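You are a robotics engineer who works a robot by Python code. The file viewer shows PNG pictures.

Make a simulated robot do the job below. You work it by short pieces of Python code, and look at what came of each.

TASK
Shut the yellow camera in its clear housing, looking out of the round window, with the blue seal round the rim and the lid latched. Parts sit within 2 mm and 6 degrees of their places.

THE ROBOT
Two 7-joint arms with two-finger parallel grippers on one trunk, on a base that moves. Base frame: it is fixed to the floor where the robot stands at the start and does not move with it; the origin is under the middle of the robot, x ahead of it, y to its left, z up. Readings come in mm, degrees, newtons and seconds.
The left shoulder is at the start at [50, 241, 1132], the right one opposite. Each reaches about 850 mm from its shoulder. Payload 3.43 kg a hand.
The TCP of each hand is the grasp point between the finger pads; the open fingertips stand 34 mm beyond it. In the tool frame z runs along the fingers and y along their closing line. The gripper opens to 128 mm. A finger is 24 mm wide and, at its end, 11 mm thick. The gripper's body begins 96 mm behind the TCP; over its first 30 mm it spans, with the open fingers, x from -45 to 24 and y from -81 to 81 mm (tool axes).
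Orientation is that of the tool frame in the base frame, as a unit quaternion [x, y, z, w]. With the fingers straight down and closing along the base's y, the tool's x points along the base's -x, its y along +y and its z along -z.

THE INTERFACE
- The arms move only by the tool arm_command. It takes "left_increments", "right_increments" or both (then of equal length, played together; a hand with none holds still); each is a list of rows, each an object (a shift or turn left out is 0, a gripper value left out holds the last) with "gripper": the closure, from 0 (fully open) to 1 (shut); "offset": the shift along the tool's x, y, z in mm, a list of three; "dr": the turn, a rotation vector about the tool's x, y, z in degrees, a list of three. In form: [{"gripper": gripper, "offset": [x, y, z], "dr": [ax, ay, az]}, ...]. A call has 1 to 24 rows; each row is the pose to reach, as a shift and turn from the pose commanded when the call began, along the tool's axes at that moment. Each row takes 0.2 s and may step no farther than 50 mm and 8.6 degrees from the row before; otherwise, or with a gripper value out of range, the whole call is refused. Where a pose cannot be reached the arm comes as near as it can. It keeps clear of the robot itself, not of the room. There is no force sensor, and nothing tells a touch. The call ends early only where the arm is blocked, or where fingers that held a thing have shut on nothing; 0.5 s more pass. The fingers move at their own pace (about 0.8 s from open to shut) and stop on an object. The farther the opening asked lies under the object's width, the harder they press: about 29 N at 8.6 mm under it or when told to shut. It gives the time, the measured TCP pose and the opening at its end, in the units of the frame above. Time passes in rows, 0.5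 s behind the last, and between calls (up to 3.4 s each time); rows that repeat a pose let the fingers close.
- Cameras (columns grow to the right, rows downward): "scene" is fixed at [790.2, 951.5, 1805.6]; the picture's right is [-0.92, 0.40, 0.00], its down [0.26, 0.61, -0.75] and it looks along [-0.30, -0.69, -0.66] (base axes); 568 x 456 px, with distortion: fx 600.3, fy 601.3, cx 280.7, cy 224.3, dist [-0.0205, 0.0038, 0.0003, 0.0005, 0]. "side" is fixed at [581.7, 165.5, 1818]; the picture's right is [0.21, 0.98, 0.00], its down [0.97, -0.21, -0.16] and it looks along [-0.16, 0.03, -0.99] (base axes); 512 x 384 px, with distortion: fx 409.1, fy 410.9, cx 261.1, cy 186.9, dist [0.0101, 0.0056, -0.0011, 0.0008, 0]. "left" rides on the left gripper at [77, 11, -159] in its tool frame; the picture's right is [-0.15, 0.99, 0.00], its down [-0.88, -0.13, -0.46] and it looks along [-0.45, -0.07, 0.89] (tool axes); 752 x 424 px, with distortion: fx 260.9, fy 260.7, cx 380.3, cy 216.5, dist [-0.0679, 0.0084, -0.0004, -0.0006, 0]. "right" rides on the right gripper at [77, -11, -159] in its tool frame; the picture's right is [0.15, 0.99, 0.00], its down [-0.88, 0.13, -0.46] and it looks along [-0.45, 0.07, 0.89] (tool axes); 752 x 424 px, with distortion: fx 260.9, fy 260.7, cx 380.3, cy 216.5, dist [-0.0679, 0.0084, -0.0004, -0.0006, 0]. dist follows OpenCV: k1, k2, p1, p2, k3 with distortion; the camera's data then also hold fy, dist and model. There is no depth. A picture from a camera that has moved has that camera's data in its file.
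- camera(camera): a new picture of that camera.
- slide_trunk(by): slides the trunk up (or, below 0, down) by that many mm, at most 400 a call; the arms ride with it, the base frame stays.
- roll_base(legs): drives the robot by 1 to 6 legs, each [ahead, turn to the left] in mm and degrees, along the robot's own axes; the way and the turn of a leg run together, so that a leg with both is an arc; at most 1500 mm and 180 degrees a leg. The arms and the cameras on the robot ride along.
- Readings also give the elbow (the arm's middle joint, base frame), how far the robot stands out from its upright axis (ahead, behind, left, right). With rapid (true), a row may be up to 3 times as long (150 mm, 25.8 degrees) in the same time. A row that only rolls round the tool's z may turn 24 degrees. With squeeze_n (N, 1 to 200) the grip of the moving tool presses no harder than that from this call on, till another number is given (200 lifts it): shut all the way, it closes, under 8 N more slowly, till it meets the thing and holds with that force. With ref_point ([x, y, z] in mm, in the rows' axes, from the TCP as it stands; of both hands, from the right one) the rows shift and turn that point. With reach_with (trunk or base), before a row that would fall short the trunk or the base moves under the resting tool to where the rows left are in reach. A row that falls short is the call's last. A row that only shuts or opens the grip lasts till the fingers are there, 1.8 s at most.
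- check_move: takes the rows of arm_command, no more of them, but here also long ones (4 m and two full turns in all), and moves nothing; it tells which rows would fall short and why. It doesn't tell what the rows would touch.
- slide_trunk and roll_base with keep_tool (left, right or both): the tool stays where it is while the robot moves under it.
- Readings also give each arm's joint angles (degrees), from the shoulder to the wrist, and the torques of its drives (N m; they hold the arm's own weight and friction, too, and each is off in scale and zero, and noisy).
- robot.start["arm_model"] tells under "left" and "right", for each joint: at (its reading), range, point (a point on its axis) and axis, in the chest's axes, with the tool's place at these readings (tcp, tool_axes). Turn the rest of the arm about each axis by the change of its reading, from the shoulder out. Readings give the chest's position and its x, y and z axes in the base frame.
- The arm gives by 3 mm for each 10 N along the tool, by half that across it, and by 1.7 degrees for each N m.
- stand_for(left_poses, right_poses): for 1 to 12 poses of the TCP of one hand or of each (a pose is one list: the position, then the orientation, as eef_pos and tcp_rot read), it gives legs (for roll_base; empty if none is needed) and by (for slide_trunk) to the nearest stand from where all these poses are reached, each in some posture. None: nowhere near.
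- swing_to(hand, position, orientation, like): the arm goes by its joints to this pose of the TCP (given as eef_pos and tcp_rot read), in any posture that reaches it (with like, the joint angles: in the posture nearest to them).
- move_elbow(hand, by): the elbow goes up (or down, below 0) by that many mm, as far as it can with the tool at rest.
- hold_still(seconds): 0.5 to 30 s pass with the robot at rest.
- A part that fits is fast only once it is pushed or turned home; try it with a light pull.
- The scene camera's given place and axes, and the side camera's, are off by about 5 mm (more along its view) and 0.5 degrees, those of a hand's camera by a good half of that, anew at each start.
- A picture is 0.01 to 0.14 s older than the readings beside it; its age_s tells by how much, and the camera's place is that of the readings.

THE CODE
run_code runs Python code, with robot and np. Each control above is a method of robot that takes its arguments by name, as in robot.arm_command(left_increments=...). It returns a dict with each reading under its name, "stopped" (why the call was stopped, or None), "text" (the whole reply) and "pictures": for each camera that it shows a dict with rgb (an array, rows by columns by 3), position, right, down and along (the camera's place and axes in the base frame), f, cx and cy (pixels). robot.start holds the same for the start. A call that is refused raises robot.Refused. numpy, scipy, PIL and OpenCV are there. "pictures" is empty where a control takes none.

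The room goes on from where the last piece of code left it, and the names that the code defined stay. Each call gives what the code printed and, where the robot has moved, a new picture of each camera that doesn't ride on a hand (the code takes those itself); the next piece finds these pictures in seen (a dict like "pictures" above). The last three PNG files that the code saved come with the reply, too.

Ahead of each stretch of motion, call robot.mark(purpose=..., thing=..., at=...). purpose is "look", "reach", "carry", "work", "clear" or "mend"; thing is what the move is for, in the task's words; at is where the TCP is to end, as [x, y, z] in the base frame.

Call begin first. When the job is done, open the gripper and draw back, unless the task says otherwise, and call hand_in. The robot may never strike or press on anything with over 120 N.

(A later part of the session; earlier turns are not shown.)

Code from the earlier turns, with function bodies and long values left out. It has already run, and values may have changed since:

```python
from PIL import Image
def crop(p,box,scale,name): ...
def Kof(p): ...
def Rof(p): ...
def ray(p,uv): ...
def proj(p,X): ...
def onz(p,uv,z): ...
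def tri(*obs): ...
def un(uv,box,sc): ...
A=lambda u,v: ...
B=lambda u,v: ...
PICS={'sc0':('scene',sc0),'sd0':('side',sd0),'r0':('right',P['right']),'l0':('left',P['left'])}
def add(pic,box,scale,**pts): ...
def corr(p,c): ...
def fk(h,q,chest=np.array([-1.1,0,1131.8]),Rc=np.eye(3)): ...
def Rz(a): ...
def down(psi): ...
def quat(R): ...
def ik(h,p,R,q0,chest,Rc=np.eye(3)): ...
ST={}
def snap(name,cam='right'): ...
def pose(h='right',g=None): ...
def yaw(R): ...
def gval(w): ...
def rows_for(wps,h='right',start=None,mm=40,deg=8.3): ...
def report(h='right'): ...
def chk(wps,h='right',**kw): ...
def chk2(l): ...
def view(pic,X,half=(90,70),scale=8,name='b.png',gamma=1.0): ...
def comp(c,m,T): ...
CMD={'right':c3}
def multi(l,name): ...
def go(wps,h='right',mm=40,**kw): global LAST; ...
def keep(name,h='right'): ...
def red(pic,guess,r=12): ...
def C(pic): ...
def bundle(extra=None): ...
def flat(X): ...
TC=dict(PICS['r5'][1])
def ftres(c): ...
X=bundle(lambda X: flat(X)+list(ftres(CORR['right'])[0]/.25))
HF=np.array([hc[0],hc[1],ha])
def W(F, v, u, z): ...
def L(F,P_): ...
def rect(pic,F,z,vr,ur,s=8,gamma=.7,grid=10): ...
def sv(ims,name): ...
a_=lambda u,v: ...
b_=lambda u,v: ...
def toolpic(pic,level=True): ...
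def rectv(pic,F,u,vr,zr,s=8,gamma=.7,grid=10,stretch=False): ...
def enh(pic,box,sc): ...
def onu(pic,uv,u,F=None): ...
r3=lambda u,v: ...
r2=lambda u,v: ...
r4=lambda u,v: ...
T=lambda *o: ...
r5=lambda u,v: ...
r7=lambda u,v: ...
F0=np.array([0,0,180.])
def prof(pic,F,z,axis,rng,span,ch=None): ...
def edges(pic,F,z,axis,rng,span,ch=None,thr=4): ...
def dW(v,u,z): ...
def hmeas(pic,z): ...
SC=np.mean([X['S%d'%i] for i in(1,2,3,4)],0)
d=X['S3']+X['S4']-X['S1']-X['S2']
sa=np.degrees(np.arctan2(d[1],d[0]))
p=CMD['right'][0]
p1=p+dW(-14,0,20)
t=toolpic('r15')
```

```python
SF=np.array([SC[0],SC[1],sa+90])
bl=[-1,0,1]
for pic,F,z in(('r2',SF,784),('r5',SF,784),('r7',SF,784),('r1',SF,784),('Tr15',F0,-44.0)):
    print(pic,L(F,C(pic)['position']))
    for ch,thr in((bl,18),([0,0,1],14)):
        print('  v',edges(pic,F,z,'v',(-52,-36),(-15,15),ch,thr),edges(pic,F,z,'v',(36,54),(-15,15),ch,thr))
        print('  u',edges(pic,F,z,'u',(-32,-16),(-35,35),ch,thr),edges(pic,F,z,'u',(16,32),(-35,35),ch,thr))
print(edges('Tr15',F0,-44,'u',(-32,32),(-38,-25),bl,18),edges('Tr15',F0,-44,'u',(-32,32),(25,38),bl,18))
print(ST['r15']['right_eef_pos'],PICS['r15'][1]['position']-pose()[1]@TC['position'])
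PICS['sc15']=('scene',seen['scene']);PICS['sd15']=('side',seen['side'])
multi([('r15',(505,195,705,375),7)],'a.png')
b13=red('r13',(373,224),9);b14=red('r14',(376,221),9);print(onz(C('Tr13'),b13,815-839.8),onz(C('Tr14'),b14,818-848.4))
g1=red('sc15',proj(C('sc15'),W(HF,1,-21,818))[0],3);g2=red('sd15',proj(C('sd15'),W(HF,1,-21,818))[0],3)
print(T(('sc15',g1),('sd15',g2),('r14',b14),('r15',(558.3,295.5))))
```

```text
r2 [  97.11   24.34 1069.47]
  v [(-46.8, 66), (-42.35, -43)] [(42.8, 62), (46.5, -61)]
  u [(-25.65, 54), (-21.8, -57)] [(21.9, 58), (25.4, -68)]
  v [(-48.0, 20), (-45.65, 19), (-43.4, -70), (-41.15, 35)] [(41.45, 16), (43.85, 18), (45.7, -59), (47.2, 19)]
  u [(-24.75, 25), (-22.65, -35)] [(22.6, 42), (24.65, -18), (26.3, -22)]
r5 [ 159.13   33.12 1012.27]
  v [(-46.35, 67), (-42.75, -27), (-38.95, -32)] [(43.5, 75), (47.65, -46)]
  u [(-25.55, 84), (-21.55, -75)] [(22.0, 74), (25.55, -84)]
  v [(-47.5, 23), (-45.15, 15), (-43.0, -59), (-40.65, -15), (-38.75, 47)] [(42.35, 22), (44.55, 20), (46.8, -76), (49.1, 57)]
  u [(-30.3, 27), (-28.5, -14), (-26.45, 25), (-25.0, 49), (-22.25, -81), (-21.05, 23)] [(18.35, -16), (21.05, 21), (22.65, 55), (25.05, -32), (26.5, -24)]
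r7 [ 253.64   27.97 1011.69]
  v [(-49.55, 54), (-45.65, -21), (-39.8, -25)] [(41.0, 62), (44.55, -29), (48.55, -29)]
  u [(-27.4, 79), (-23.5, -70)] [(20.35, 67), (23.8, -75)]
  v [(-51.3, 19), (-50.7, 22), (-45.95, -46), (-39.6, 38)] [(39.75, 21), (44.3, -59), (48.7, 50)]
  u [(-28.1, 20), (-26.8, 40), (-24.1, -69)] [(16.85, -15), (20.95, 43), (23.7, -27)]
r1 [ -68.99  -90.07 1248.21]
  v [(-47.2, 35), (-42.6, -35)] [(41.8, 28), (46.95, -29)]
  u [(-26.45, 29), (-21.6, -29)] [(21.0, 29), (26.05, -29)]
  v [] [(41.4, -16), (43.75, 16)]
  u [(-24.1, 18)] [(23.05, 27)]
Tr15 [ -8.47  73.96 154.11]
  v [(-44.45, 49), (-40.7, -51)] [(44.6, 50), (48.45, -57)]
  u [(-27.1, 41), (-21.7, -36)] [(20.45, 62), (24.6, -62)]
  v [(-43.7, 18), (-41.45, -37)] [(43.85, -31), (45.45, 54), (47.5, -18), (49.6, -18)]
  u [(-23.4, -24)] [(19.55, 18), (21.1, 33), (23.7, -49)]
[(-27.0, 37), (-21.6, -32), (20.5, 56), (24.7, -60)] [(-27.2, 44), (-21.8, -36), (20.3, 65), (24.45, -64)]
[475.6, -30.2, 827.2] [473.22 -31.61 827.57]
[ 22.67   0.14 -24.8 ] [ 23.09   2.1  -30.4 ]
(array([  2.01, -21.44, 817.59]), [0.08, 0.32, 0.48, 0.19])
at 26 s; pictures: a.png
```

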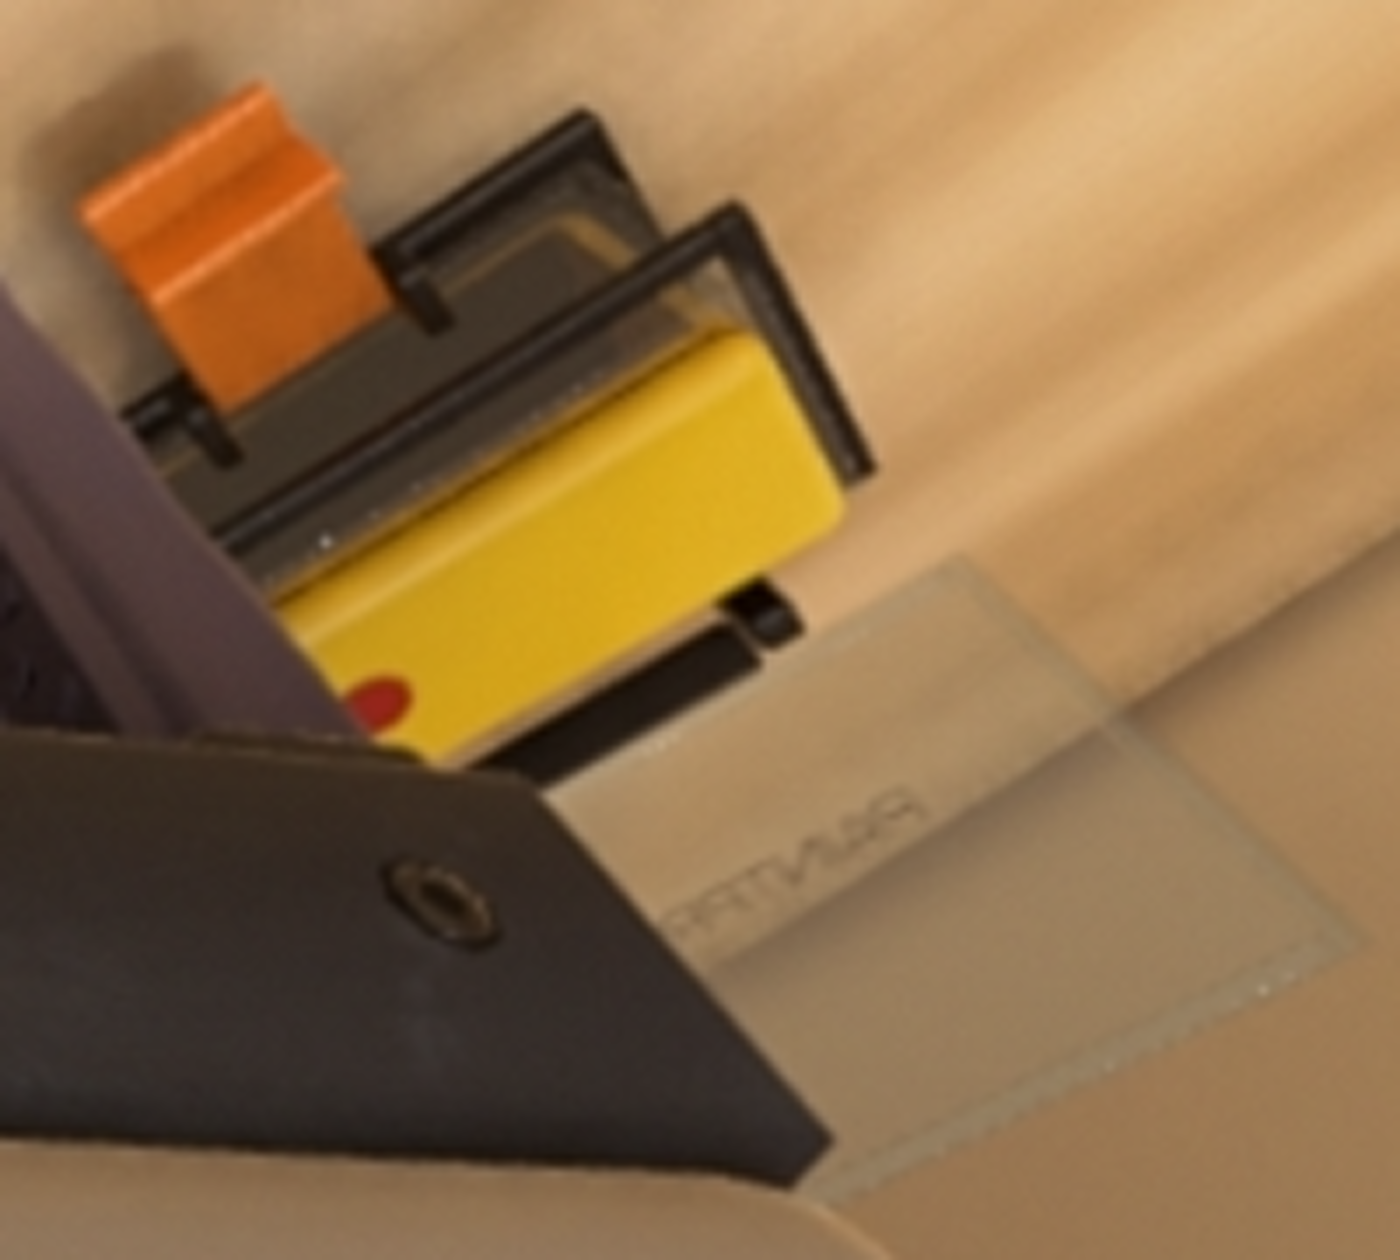

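```python
p,R=CMD['right'];pg=p+R@np.array([-1.7,2.0,13.8]);Rg=down(sa-90-.2)
robot.mark(purpose='reach',thing='blue seal',at=pg.tolist())
go([(pg,Rg,104,7),(pg,Rg,0)],squeeze_n=9);keep('r16')
t=toolpic('r16');sv([rect(t,F0,-30.5,(-70,70),(-40,40),10,1)],'b.png')
def smeas(t,z=-30.5):
    print('  v',edges(t,F0,z,'v',(-52,-36),(15,20),bl,18),edges(t,F0,z,'v',(36,54),(15,20),bl,18))
    print('  u',edges(t,F0,z,'u',(-32,32),(-38,-25),bl,18),edges(t,F0,z,'u',(-32,32),(25,38),bl,18))
smeas(t)
```

```text
4 rows
t 27.9 stopped None pos [476.8 -33.3 813.9] yaw -78.07 z-axis [ -0.09   0.07 -57.3 ] grip 92.6 
  q [90.9, 24.7, -106.5, 127.9, -99.3, 76.7, 8.3] tq [10.87, 0.15, 4.92, 0.4, 0.05, -0.04, -0.03] chest [184.6, 0.8, 1123.1]
  meas-cmd [-1.91 -0.08 -0.3 ] [0.07 0.09 0.09]
  v [(-46.25, 63), (-42.5, -57)] [(42.55, 59), (46.4, -72)]
  u [(-23.85, 40), (-18.45, -30), (23.45, 61), (27.7, -65)] [(-24.0, 50), (-18.5, -38), (23.3, 69), (27.5, -69)]
at 28 s; pictures: scene, side, b.png
```

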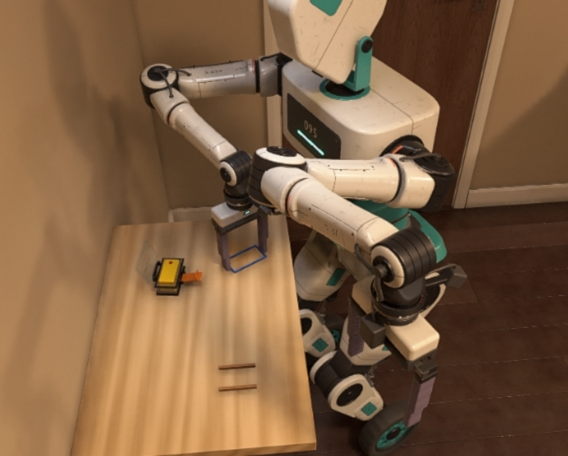

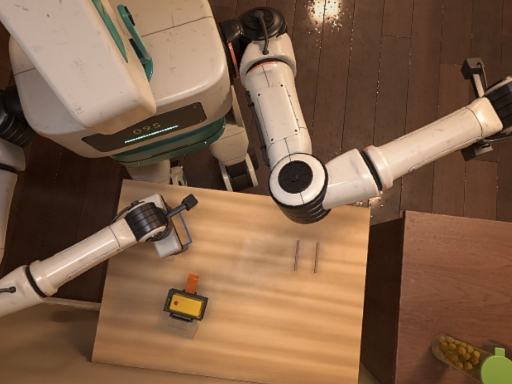

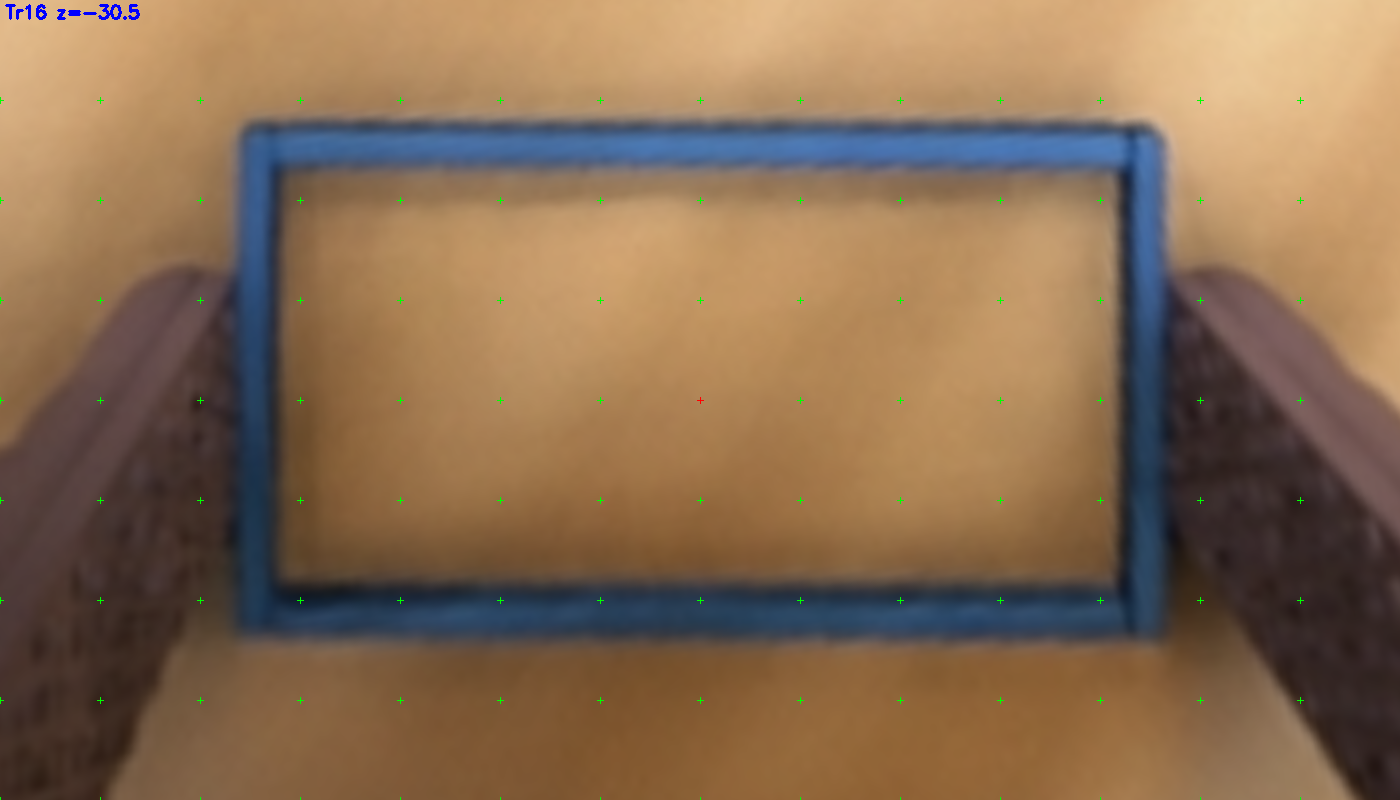

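```python
HF0=HF.copy();HF=np.r_[W(HF0,1.9,0,0)[:2],HF0[2]+.55]
Rp=down(HF[2]-90)
robot.mark(purpose='carry',thing='blue seal',at=W(HF,1.4,0,842).tolist())
p=CMD['right'][0];off=np.array([.8,-.8,0])
go([(p+[2,0,14],Rg),(p+[30,2,38],down(-69)),(W(HF,-70,-22,866),down(-46)),(W(HF,-18,0,863)+off,down(-29.5)),(W(HF,0,0,858)+off,Rp),(W(HF,1,0,855)+off,Rp)])
```

```text
10 rows
t 30.3 stopped None pos [662.3 -37.9 854.4] yaw -26.35 z-axis [ -0.28  -0.17 -57.3 ] grip 92.6 
  q [93.4, 25.1, -100.8, 92.8, -87.2, 80.8, -80.2] tq [14.65, -0.54, 5.87, -0.48, -0.02, -0.06, 0.08] chest [184.4, 2.0, 1125.6]
  meas-cmd [-0.02  0.09 -0.6 ] [-0.17  0.28  0.08]
at 30 s; pictures: scene, side
```

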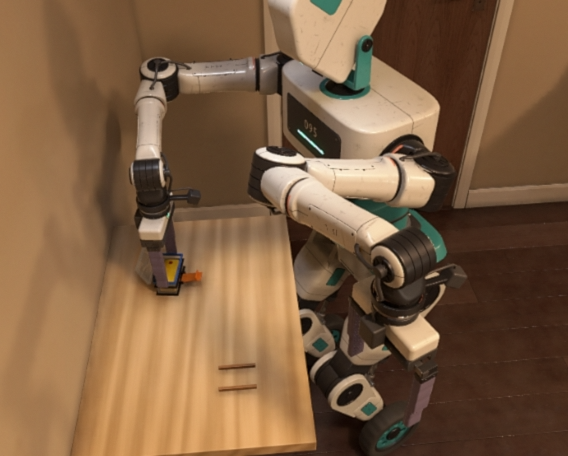

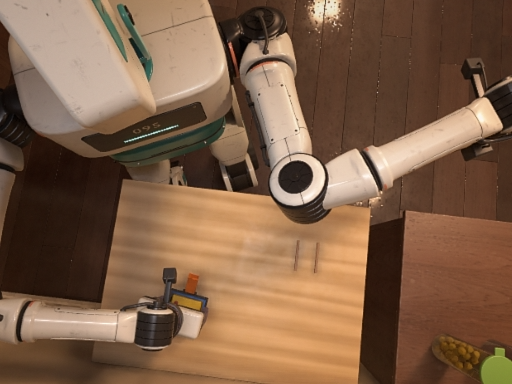

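```python
keep('r17');crop(PICS['r17'][1],(280,80,480,290),6,'a.png')
t=toolpic('r17');smeas(t)
Image.fromarray(np.vstack([rect(t,F0,z,(-70,70),(-40,40),8,.7) for z in(-30.7,806.4-855.3)])).save('b.png')
```

```text
v [(-46.4, 47), (-42.45, -30)] [(36.45, 39), (42.9, 37), (46.25, -73)]
  u [(-23.9, 27), (-18.2, -20), (23.3, 53), (27.3, -29)] [(-23.65, 35), (-18.6, -27), (-15.5, 19), (-11.15, -18), (23.1, 77), (27.5, -32)]
at 30 s; pictures: a.png, b.png
```

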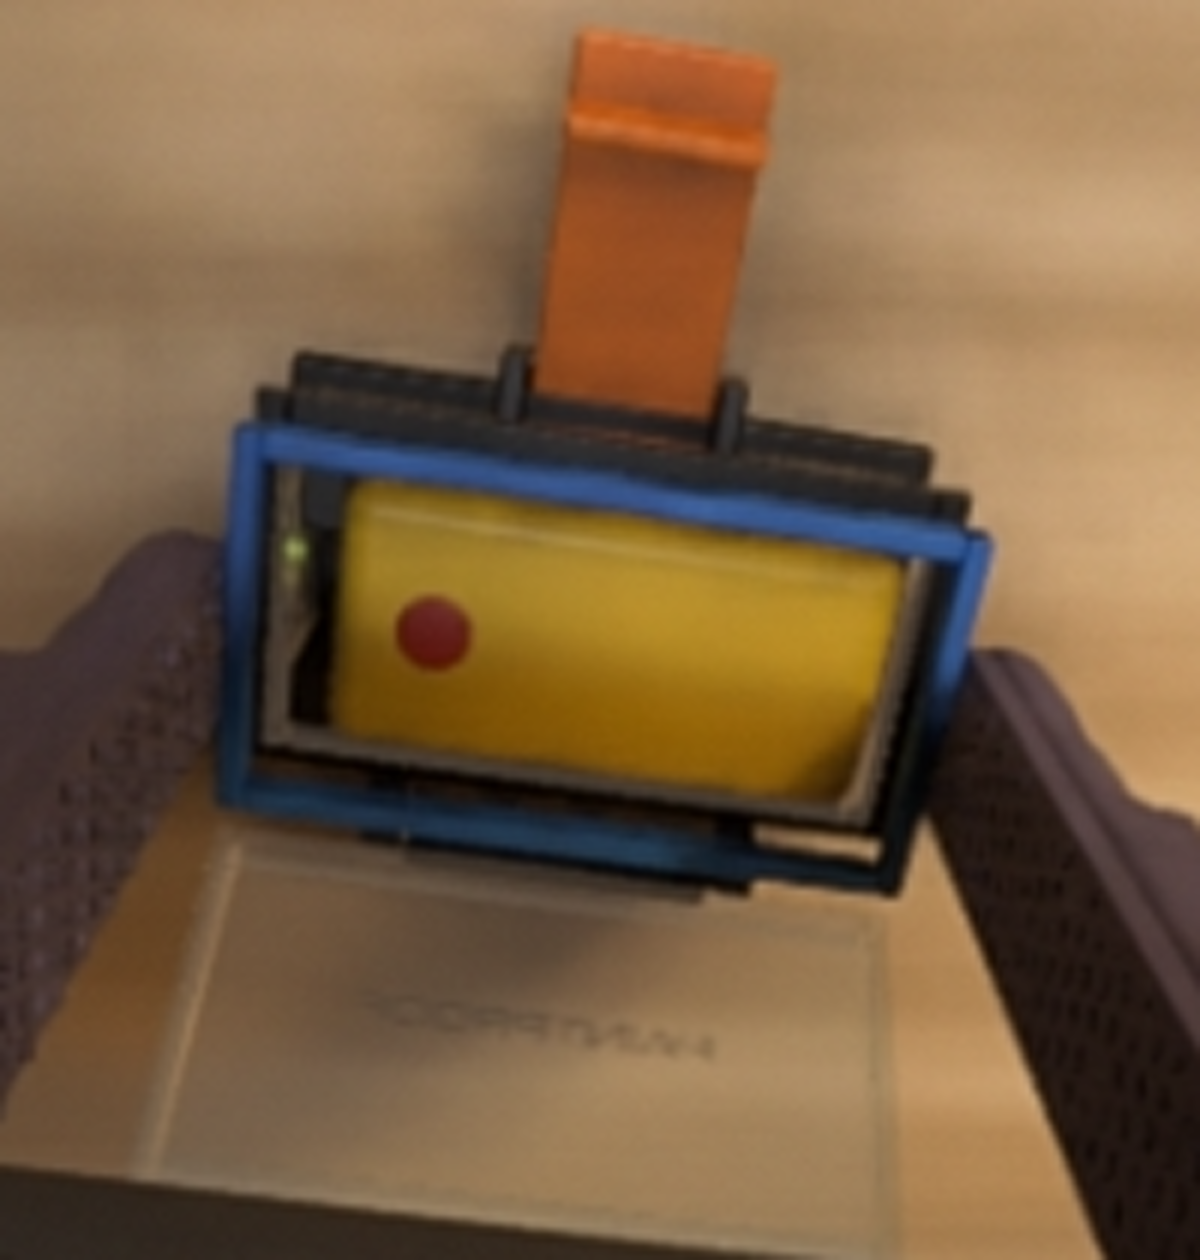

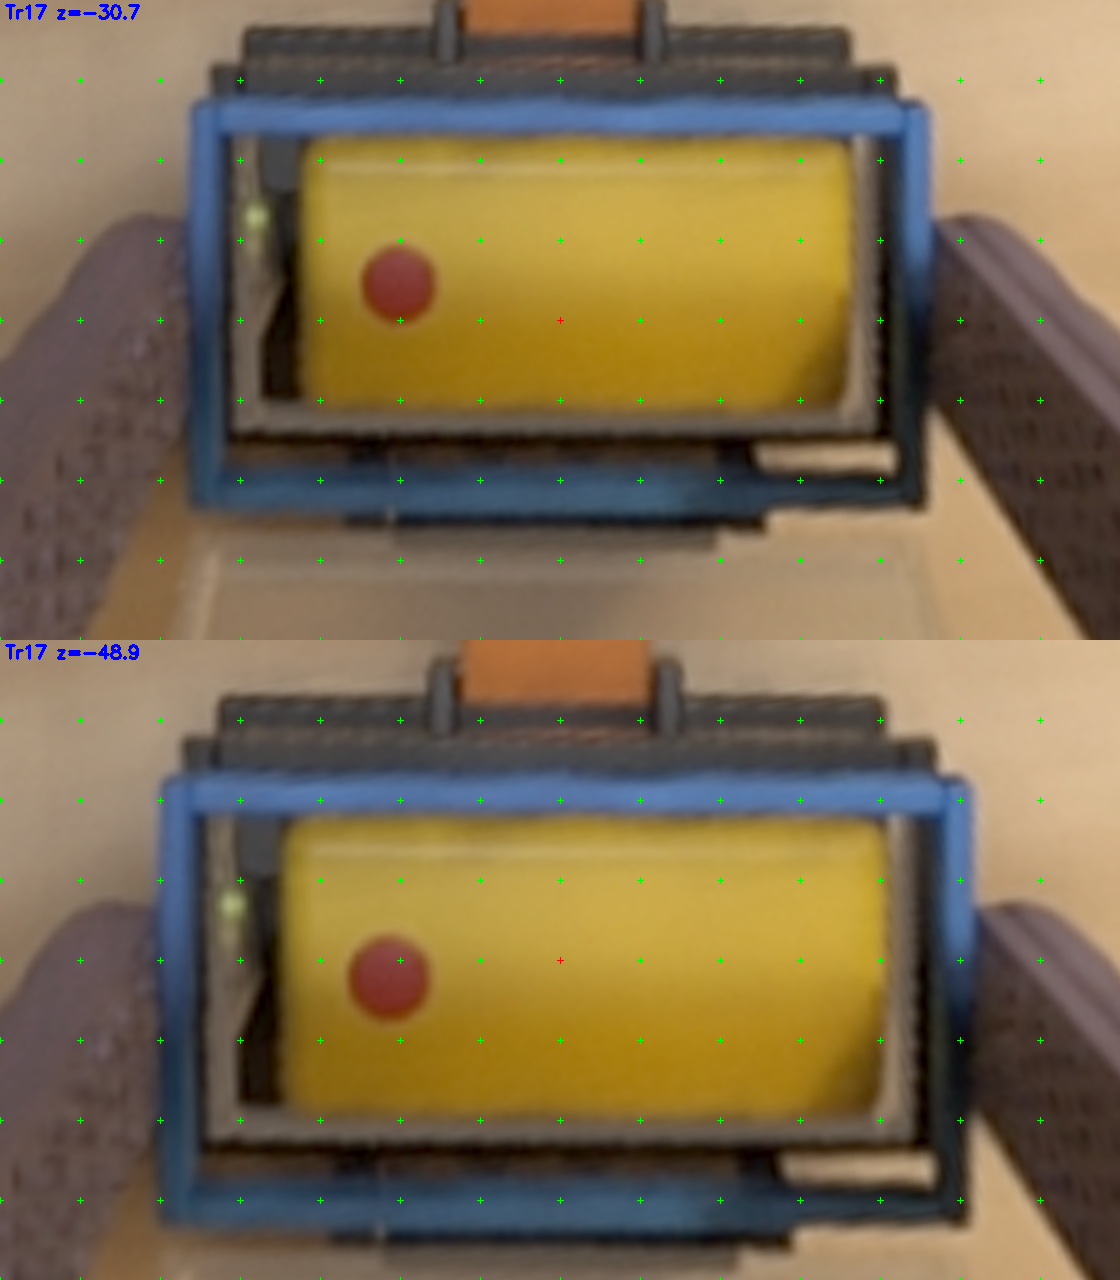

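```python
F1=np.array([0,0,90.])
def h2(pic,F,dz):
    print(pic,'rim ends',edges(pic,F,810.5+dz,'u',(-47,-38),(8,16),thr=12),edges(pic,F,810.5+dz,'u',(41,47),(-10,10),thr=10))
    print('  rim far',edges(pic,F,810.5+dz,'v',(17,28),(-40,-32),thr=12),edges(pic,F,810.5+dz,'v',(17,28),(31,38),thr=12))
    print('  base near',edges(pic,F,782+dz,'v',(-32,-22),(-42,-25),thr=25),edges(pic,F,782+dz,'v',(-32,-22),(25,42),thr=25))
    print('  base ends',edges(pic,F,782+dz,'u',(-52,-42),(-25,-23),thr=25),edges(pic,F,782+dz,'u',(42,52),(-25,-23),thr=25),'flange ends',edges(pic,F,806.4+dz,'u',(-52,-42),(-25.5,-24.5),thr=25),edges(pic,F,806.4+dz,'u',(42,52),(-25.5,-24.5),thr=25))
    print('  latch',edges(pic,F,799+dz,'v',(-80,-70),(-8,8),ch=[0,0,1],thr=10),edges(pic,F,796+dz,'u',(-18,18),(-58,-45),ch=[1,-1,0],thr=10))
h2('r2',HF0,0);h2('Tr17',F1,-854.8)
```

```text
r2 rim ends [(-46.15, -20), (-42.8, 26), (-39.25, -30)] [(43.3, -13), (46.5, 54)]
  rim far [(21.7, -21), (24.0, 17)] [(18.55, -18), (21.7, -21), (23.9, 52)]
  base near [(-26.95, -40)] [(-26.9, -45)]
  base ends [(-46.35, -47)] [(46.85, 60)] flange ends [(-46.85, -42)] [(47.2, 70)]
  latch [(-74.3, -14), (-72.3, -19)] [(-12.0, 18), (12.75, -17)]
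Tr17 rim ends [(-44.85, -20), (-43.25, 37), (-39.8, -43)] [(41.4, -17), (43.15, -36), (45.05, 14)]
  rim far [(20.25, -36), (22.25, 18)] [(20.25, -33), (22.25, 57), (25.1, -55)]
  base near [(-28.55, -54)] [(-28.5, -64)]
  base ends [(-47.35, -49)] [(46.6, 66)] flange ends [(-47.3, -49)] [(47.15, 86)]
  latch [(-75.75, -28), (-74.2, -17)] [(-12.45, 21), (12.35, -19)]
at 30 s; pictures: none, as the robot has not moved
```

```python
p=CMD['right'][0]
go([(p+dW(-.5,0,-2.5),Rp),(p+dW(-.5,0,-7.3),Rp)])
```

```text
2 rows
t 31.1 stopped None pos [661.3 -39.  847.8] yaw -26.35 z-axis [ -0.16  -0.2  -57.3 ] grip 92.6 
  q [92.8, 25.0, -101.2, 92.9, -87.9, 80.2, -79.8] tq [14.49, -0.63, 5.95, -0.93, 0.06, -0.05, 0.02] chest [184.4, 1.9, 1125.6]
  meas-cmd [-0.57 -1.23  0.1 ] [-0.2   0.16  0.08]
at 31 s; pictures: scene, side
```

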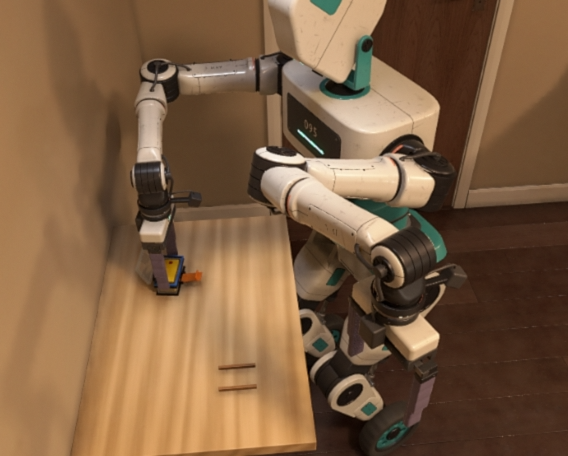

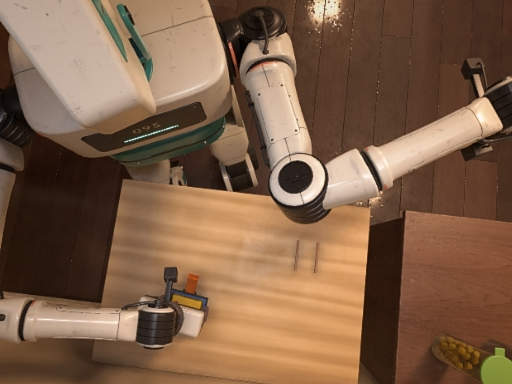

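```python
keep('r18');crop(PICS['r18'][1],(280,80,480,290),6,'a.png')
t=toolpic('r18');smeas(t);h2(t,F1,-846.9)
```

```text
v [(-46.35, 47), (-42.5, -38)] [(37.95, 42), (42.75, 39), (46.25, -71)]
  u [(-24.0, 26), (19.45, 18), (23.4, 46), (27.6, -30)] [(-23.8, 31), (-15.15, -21), (19.7, 42), (23.25, 54), (27.8, -35)]
Tr18 rim ends [(-42.7, 22), (-39.4, -40)] [(41.45, -18), (42.9, -31), (44.85, 11)]
  rim far [(17.4, 17), (20.8, -34), (23.8, 20)] [(20.9, -33), (23.8, 18), (27.0, 63)]
  base near [(-27.8, -50)] [(-27.7, -61)]
  base ends [(-46.8, -60)] [(46.6, 74)] flange ends [(-47.5, -33)] [(47.45, 60)]
  latch [(-74.7, -28), (-73.15, -18)] [(-12.25, 21), (12.4, -19)]
at 31 s; pictures: a.png
```

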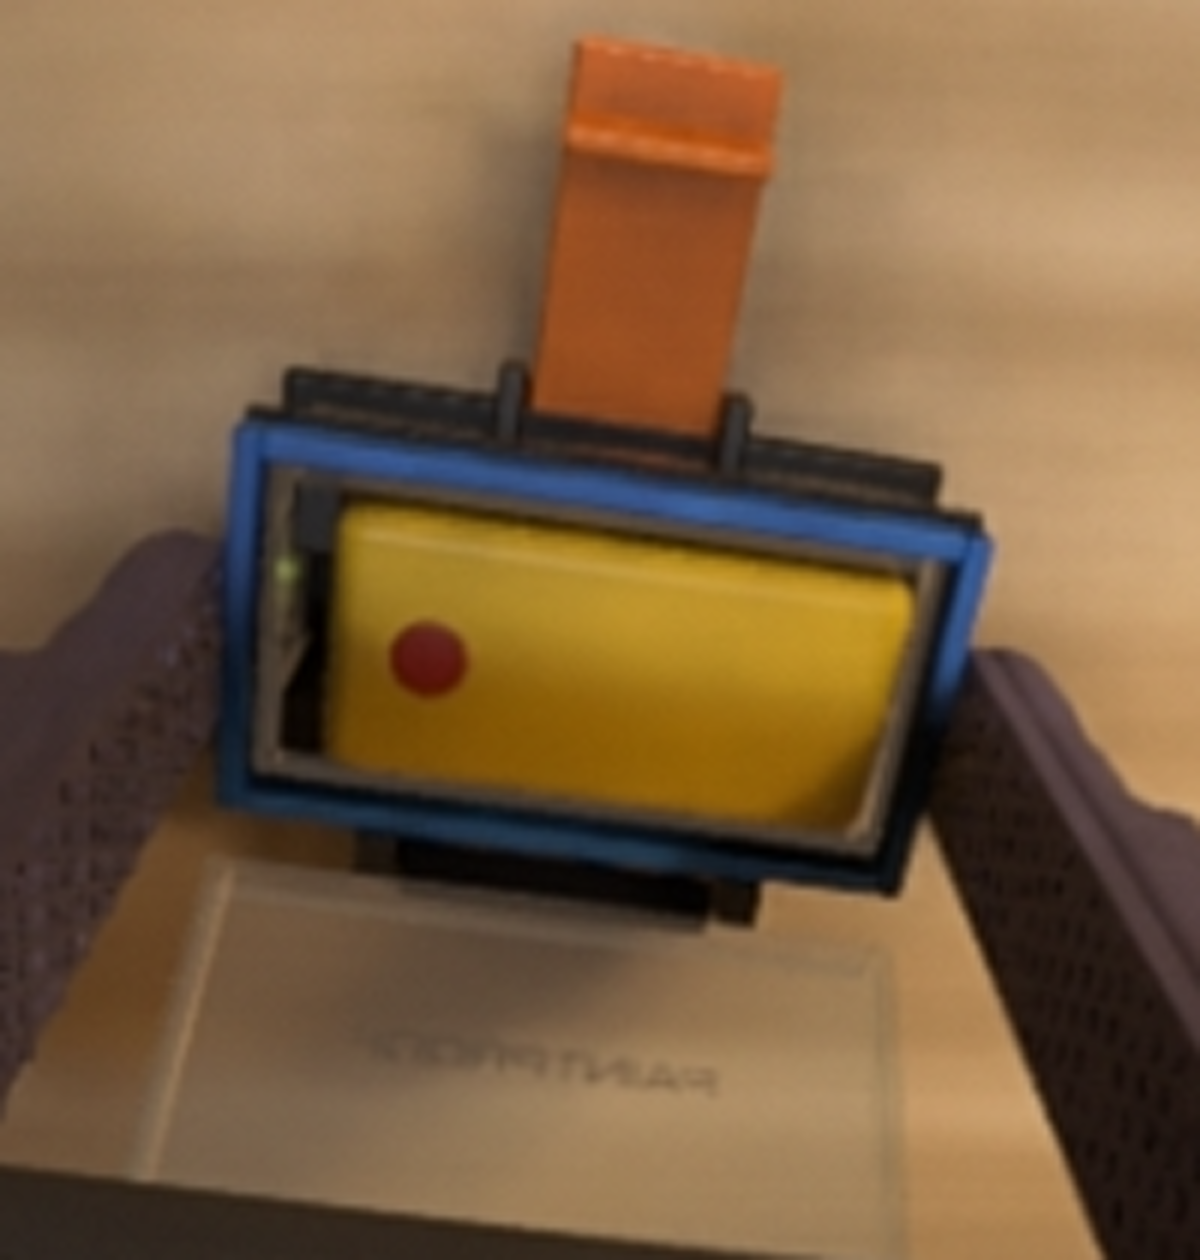

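```python
p=CMD['right'][0]
go([(p+dW(.2,0,-1.5),Rp),(p+dW(.2,0,-5.8),Rp,None,2.5)])
keep('r19');crop(PICS['r19'][1],(280,80,480,290),6,'a.png')
t=toolpic('r19');smeas(t);h2(t,F1,-841.5)
```

```text
3 rows
t 32.0 stopped None pos [660.9 -36.9 844.4] yaw -26.49 z-axis [ -0.05  -0.22 -57.3 ] grip 92.6 
  q [92.5, 24.9, -101.4, 93.0, -88.3, 79.8, -79.7] tq [13.53, -0.11, 5.54, -0.1, 0.27, -0.02, 0.06] chest [184.4, 1.9, 1125.7]
  meas-cmd [-1.15  0.96  2.5 ] [-0.22  0.05 -0.06]
  v [(-46.3, 50), (-42.75, -43)] [(38.0, 34), (42.8, 44), (46.3, -75)]
  u [(-24.1, 25), (-20.45, -18), (-17.55, -19), (18.35, 25), (23.3, 50), (27.6, -39)] [(-23.85, 29), (-17.6, -26), (18.5, 48), (23.15, 58), (27.6, -44)]
Tr19 rim ends [(-42.75, 26), (-39.5, -43)] [(42.05, -36)]
  rim far [(20.05, -26), (21.6, 18)] [(20.15, -40), (24.25, 72)]
  base near [(-27.8, -53)] [(-27.7, -63)]
  base ends [(-46.7, -61)] [(45.7, 84)] flange ends [(-47.15, -44)] [(43.75, -32), (44.9, 30), (47.55, 51)]
  latch [(-74.1, -30), (-72.65, -16)] [(-12.45, 23), (11.9, -21)]
at 32 s; pictures: scene, side, a.png
```

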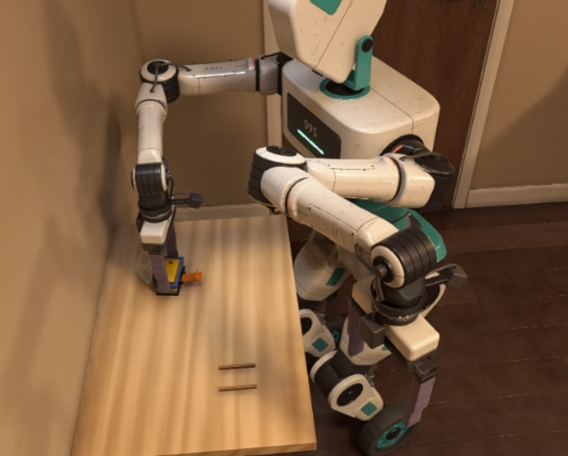

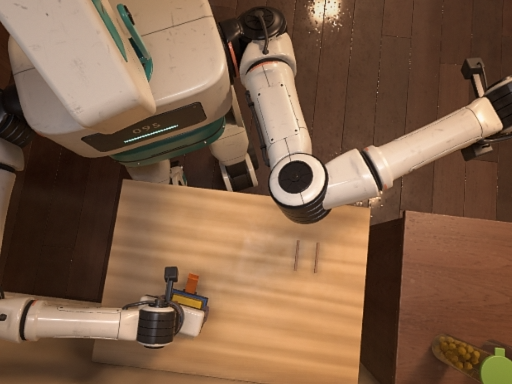

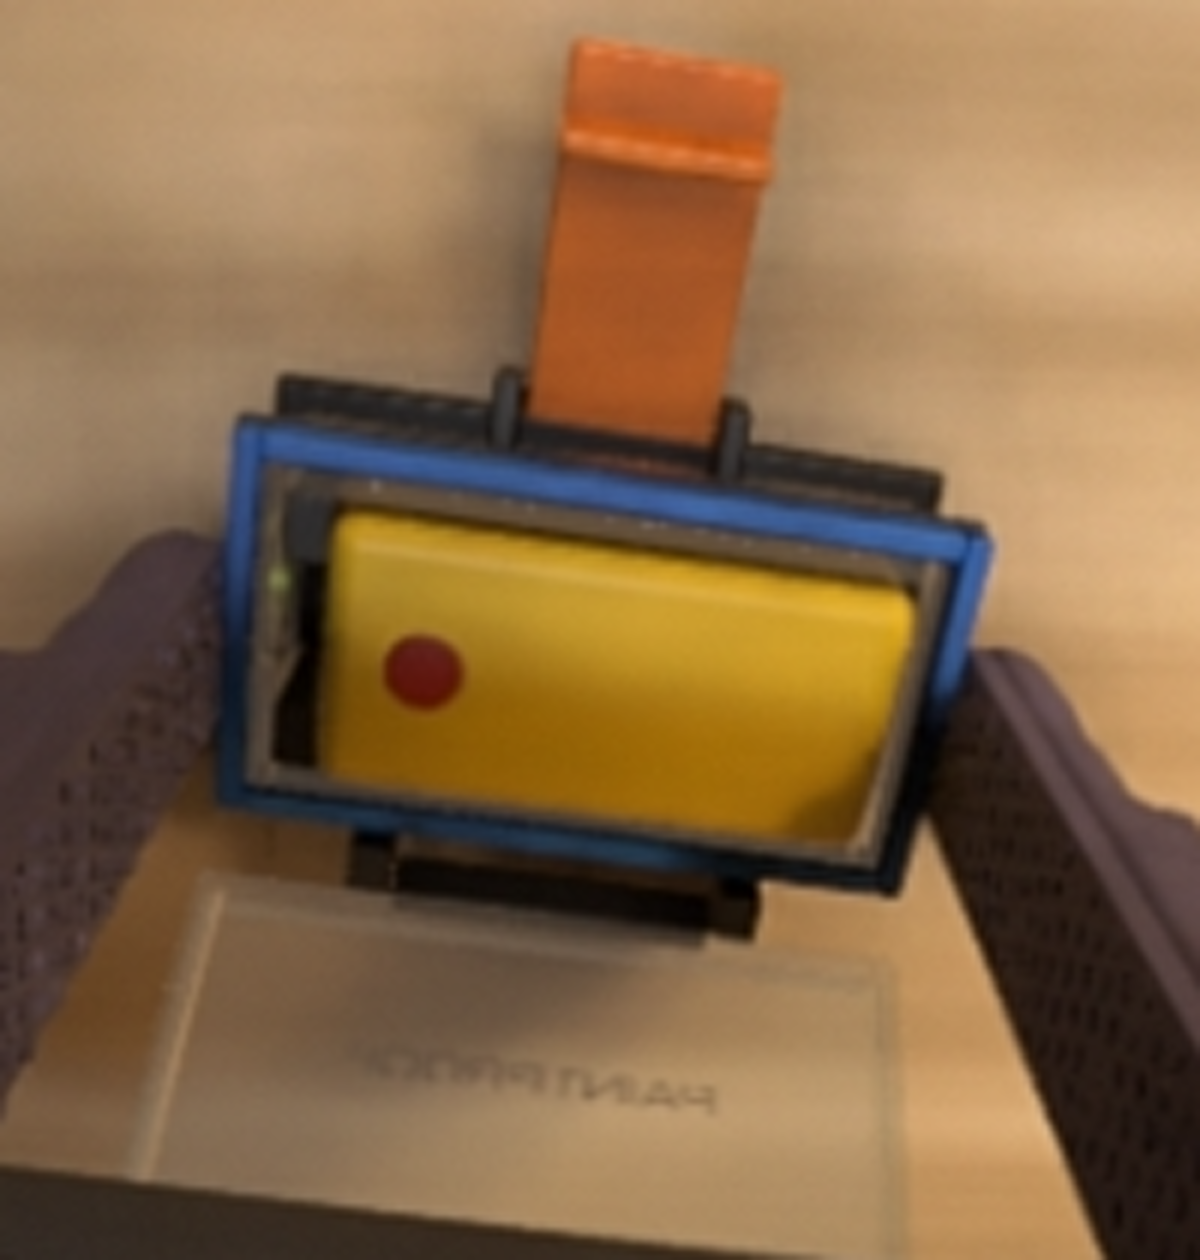

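```python
keep('r20');t=toolpic('r20');smeas(t);h2(t,F1,-843)
for k,gs in(('r17',(352,185)),('r18',(351,189)),('r20',(350,192))):
    uv=red(k,gs,10);o,d=ray(C('T'+k),uv);print(k,[o+d*(z-o[2])/d[2] for z in({'r17':-36.7,'r18':-29.6,'r20':-25.4}[k],)])
Image.fromarray(np.vstack([rect(k,F0,-31,(-60,60),(-36,40),10,.6,0) for k in('Tr18','Tr20')])).save('b.png')
crop(seen['scene'],(140,245,210,305),14,'c.png')
```

```text
v [(-46.3, 49), (-42.8, -42)] [(38.1, 33), (42.75, 43), (46.35, -74)]
  u [(-24.15, 24), (-20.4, -18), (-17.45, -18), (18.4, 25), (23.3, 49), (27.6, -39)] [(-23.75, 29), (-17.55, -26), (18.5, 47), (23.15, 57), (27.6, -43)]
Tr20 rim ends [(-43.05, 26), (-39.75, -41)] [(42.45, -34)]
  rim far [(17.4, 21), (20.8, -25), (22.35, 17)] [(20.95, -39), (25.05, 70)]
  base near [(-27.5, -52)] [(-27.35, -62)]
  base ends [(-46.95, -60)] [(46.05, 83)] flange ends [(-47.45, -46)] [(44.1, -27), (45.25, 25), (47.65, 45)]
  latch [(-74.1, -29), (-72.65, -16)] [(-12.55, 23), (12.0, -20)]
r17 [array([ -1.85, -20.65, -36.7 ])]
r18 [array([ -0.94, -20.45, -29.6 ])]
r20 [array([ -0.9 , -20.63, -25.4 ])]
at 32 s; pictures: b.png, c.png
```

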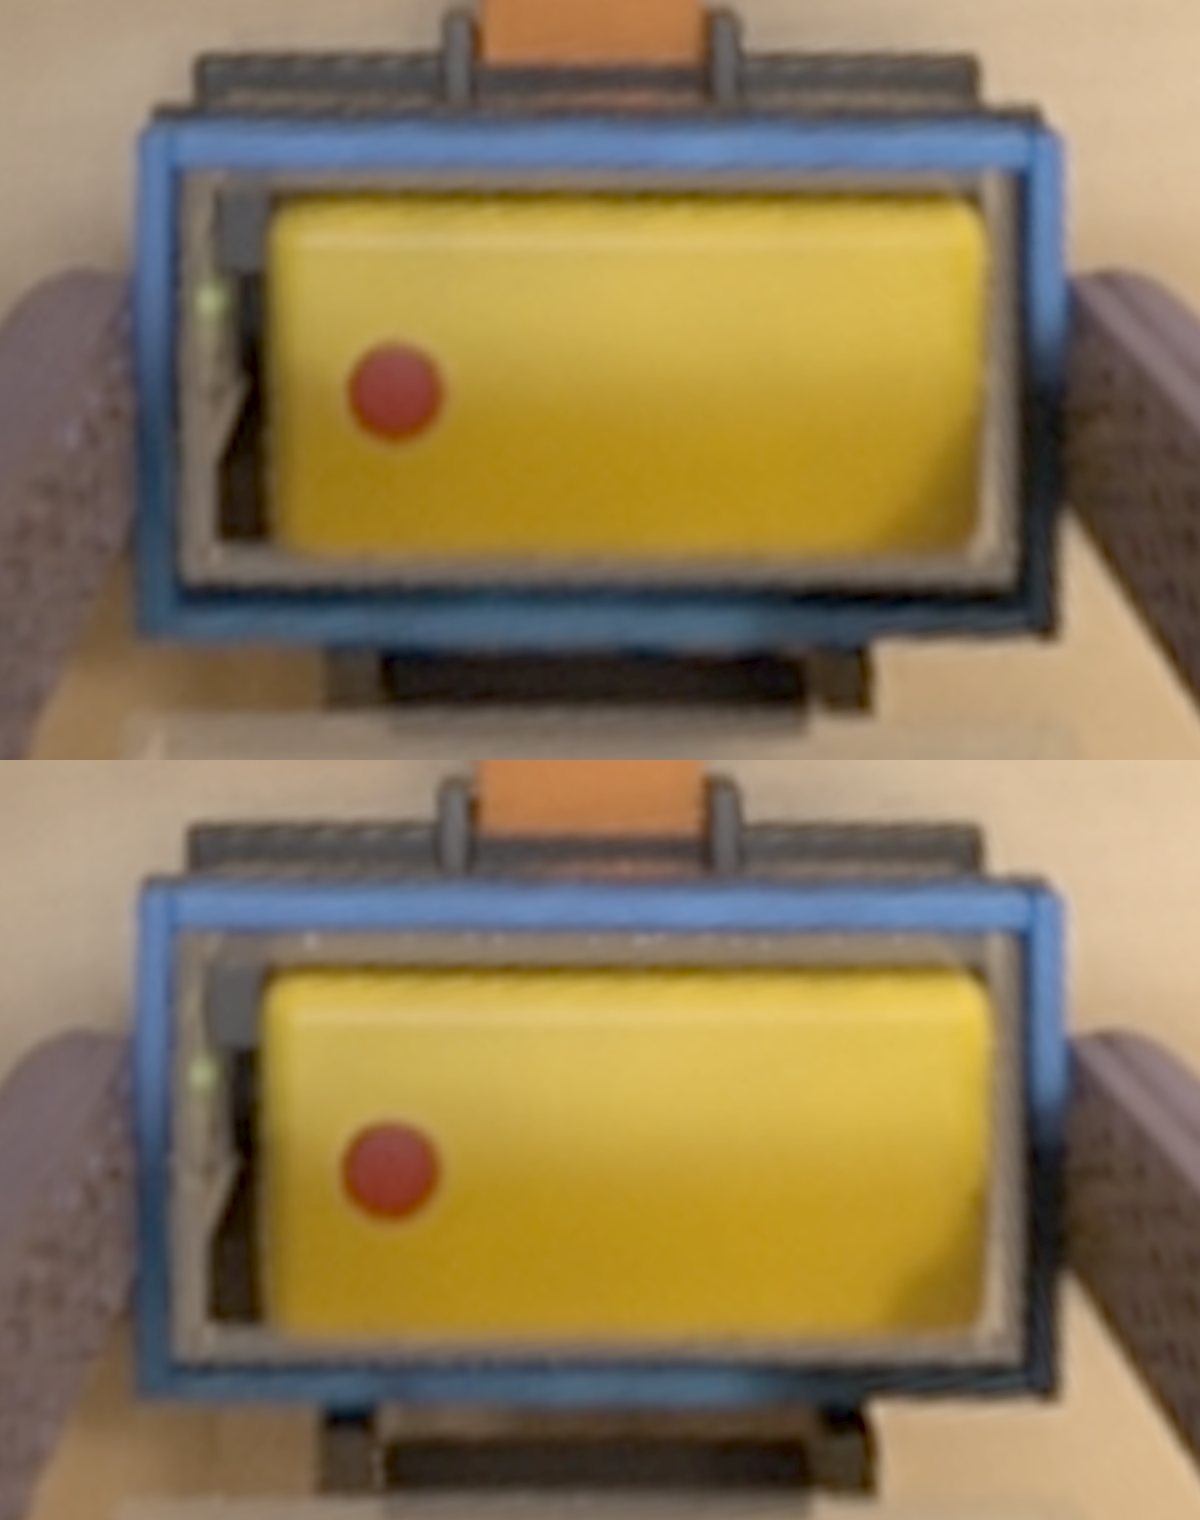

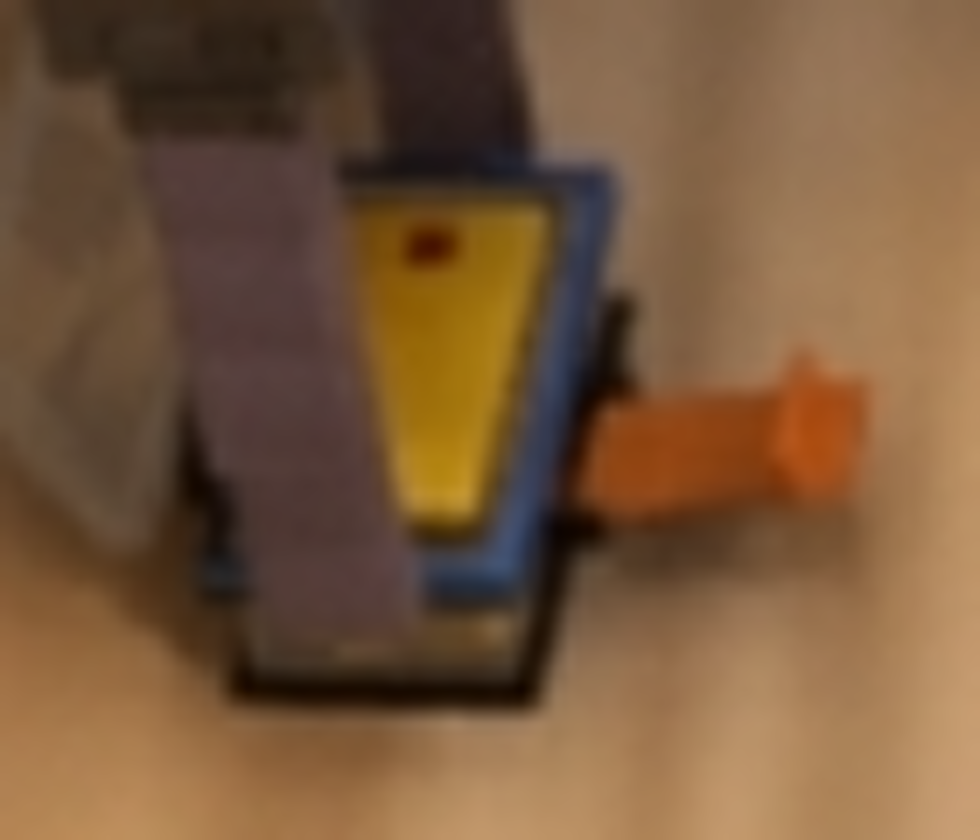

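```python
for pic,uvs in(('r3',[(552,10),(548,130),(543,245)]),('r7',[(219,5),(190,120),(160,250)])):
    for uv in uvs: w_=onz(C(pic),uv,779.5);print(pic,w_,L(HF,w_))
# housing frame in command coordinates
pc=CMD['right'][0];HC=np.r_[(pc+dW(-1.1,0,0))[:2],HF[2]];print(HC,HF)
def lidp(th,r=49):
    a=np.radians(th);return W(HC,31.5+r*np.cos(a)+9.5*np.sin(a)+12,0,811.5+r*np.sin(a)-9.5*np.cos(a)+34)
chk([(W(HC,80,0,887),Rp),(lidp(90),Rp),(lidp(180),Rp),(W(HC,-80,0,826),Rp)],mm=100)
```

```text
r3 [855.21  40.2  779.5 ] [140.01 155.52 779.5 ]
r3 [818.82 -62.62 779.5 ] [153.18  47.25 779.5 ]
r3 [ 772.79 -204.74  779.5 ] [ 175.22 -100.51  779.5 ]
r7 [846.54  15.05 779.5 ] [143.43 129.14 779.5 ]
r7 [874.71 104.27 779.5 ] [128.95 221.57 779.5 ]
r7 [925.88 253.55 779.5 ] [108.32 378.03 779.5 ]
[661.06 -37.37  63.57] [660.62 -36.75  63.57]
every row is in reach
at 32 s; pictures: scene, side
```

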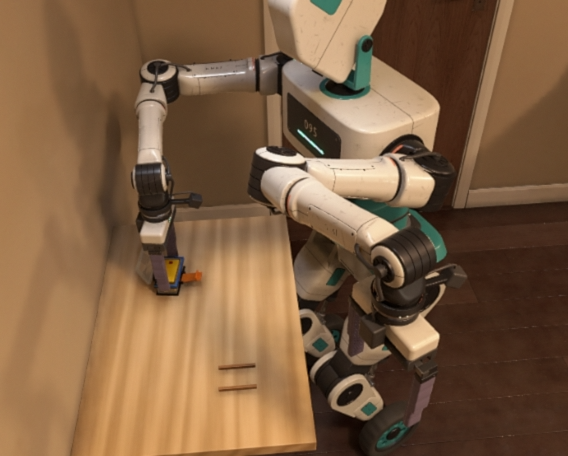

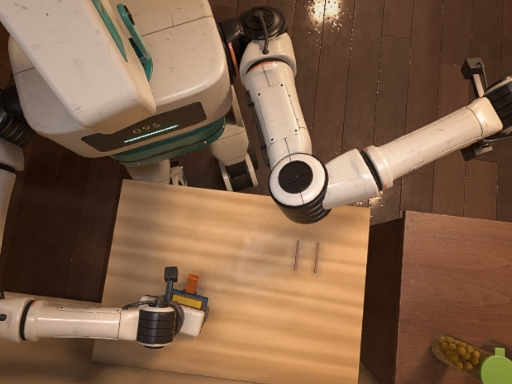

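```python
robot.mark(purpose='clear',thing='blue seal',at=(pc+[0,0,1]).tolist())
go([(pc,Rp,116)])
robot.mark(purpose='reach',thing='lid',at=W(HC,80,0,886).tolist())
go([(W(HC,16,0,860),Rp),(W(HC,50,0,879),Rp),(W(HC,80,0,886),Rp,None,18)])
keep('r21');crop(PICS['r21'][1],(290,0,500,220),6,'a.png')
sv([rect('r21',HF,812,(-40,40),(-55,55),10,.7)],'b.png')
```

```text
1 rows
t 32.7 stopped None pos [660.6 -37.1 841.7] yaw -26.49 z-axis [ -0.16  -0.2  -57.3 ] grip 115.5 
  q [92.3, 24.9, -101.4, 93.0, -88.4, 79.7, -79.7] tq [14.21, -0.11, 5.97, -0.6, -0.02, -0.09, 0.06] chest [184.4, 2.0, 1125.6]
  meas-cmd [-1.45  0.76 -0.2 ] [-0.2   0.16 -0.06]
4 rows
t 33.9 stopped None pos [732.7 -71.5 886.7] yaw -26.49 z-axis [ -0.25  -0.06 -57.3 ] grip 115.5 
  q [95.1, 25.1, -98.4, 77.8, -84.0, 85.1, -95.2] tq [15.91, -0.73, 5.98, -0.68, -0.03, -0.03, 0.07] chest [184.5, 1.9, 1125.6]
  meas-cmd [-0.    1.48  0.7 ] [-0.06  0.25 -0.06]
at 34 s; pictures: scene, side, a.png, b.png
```

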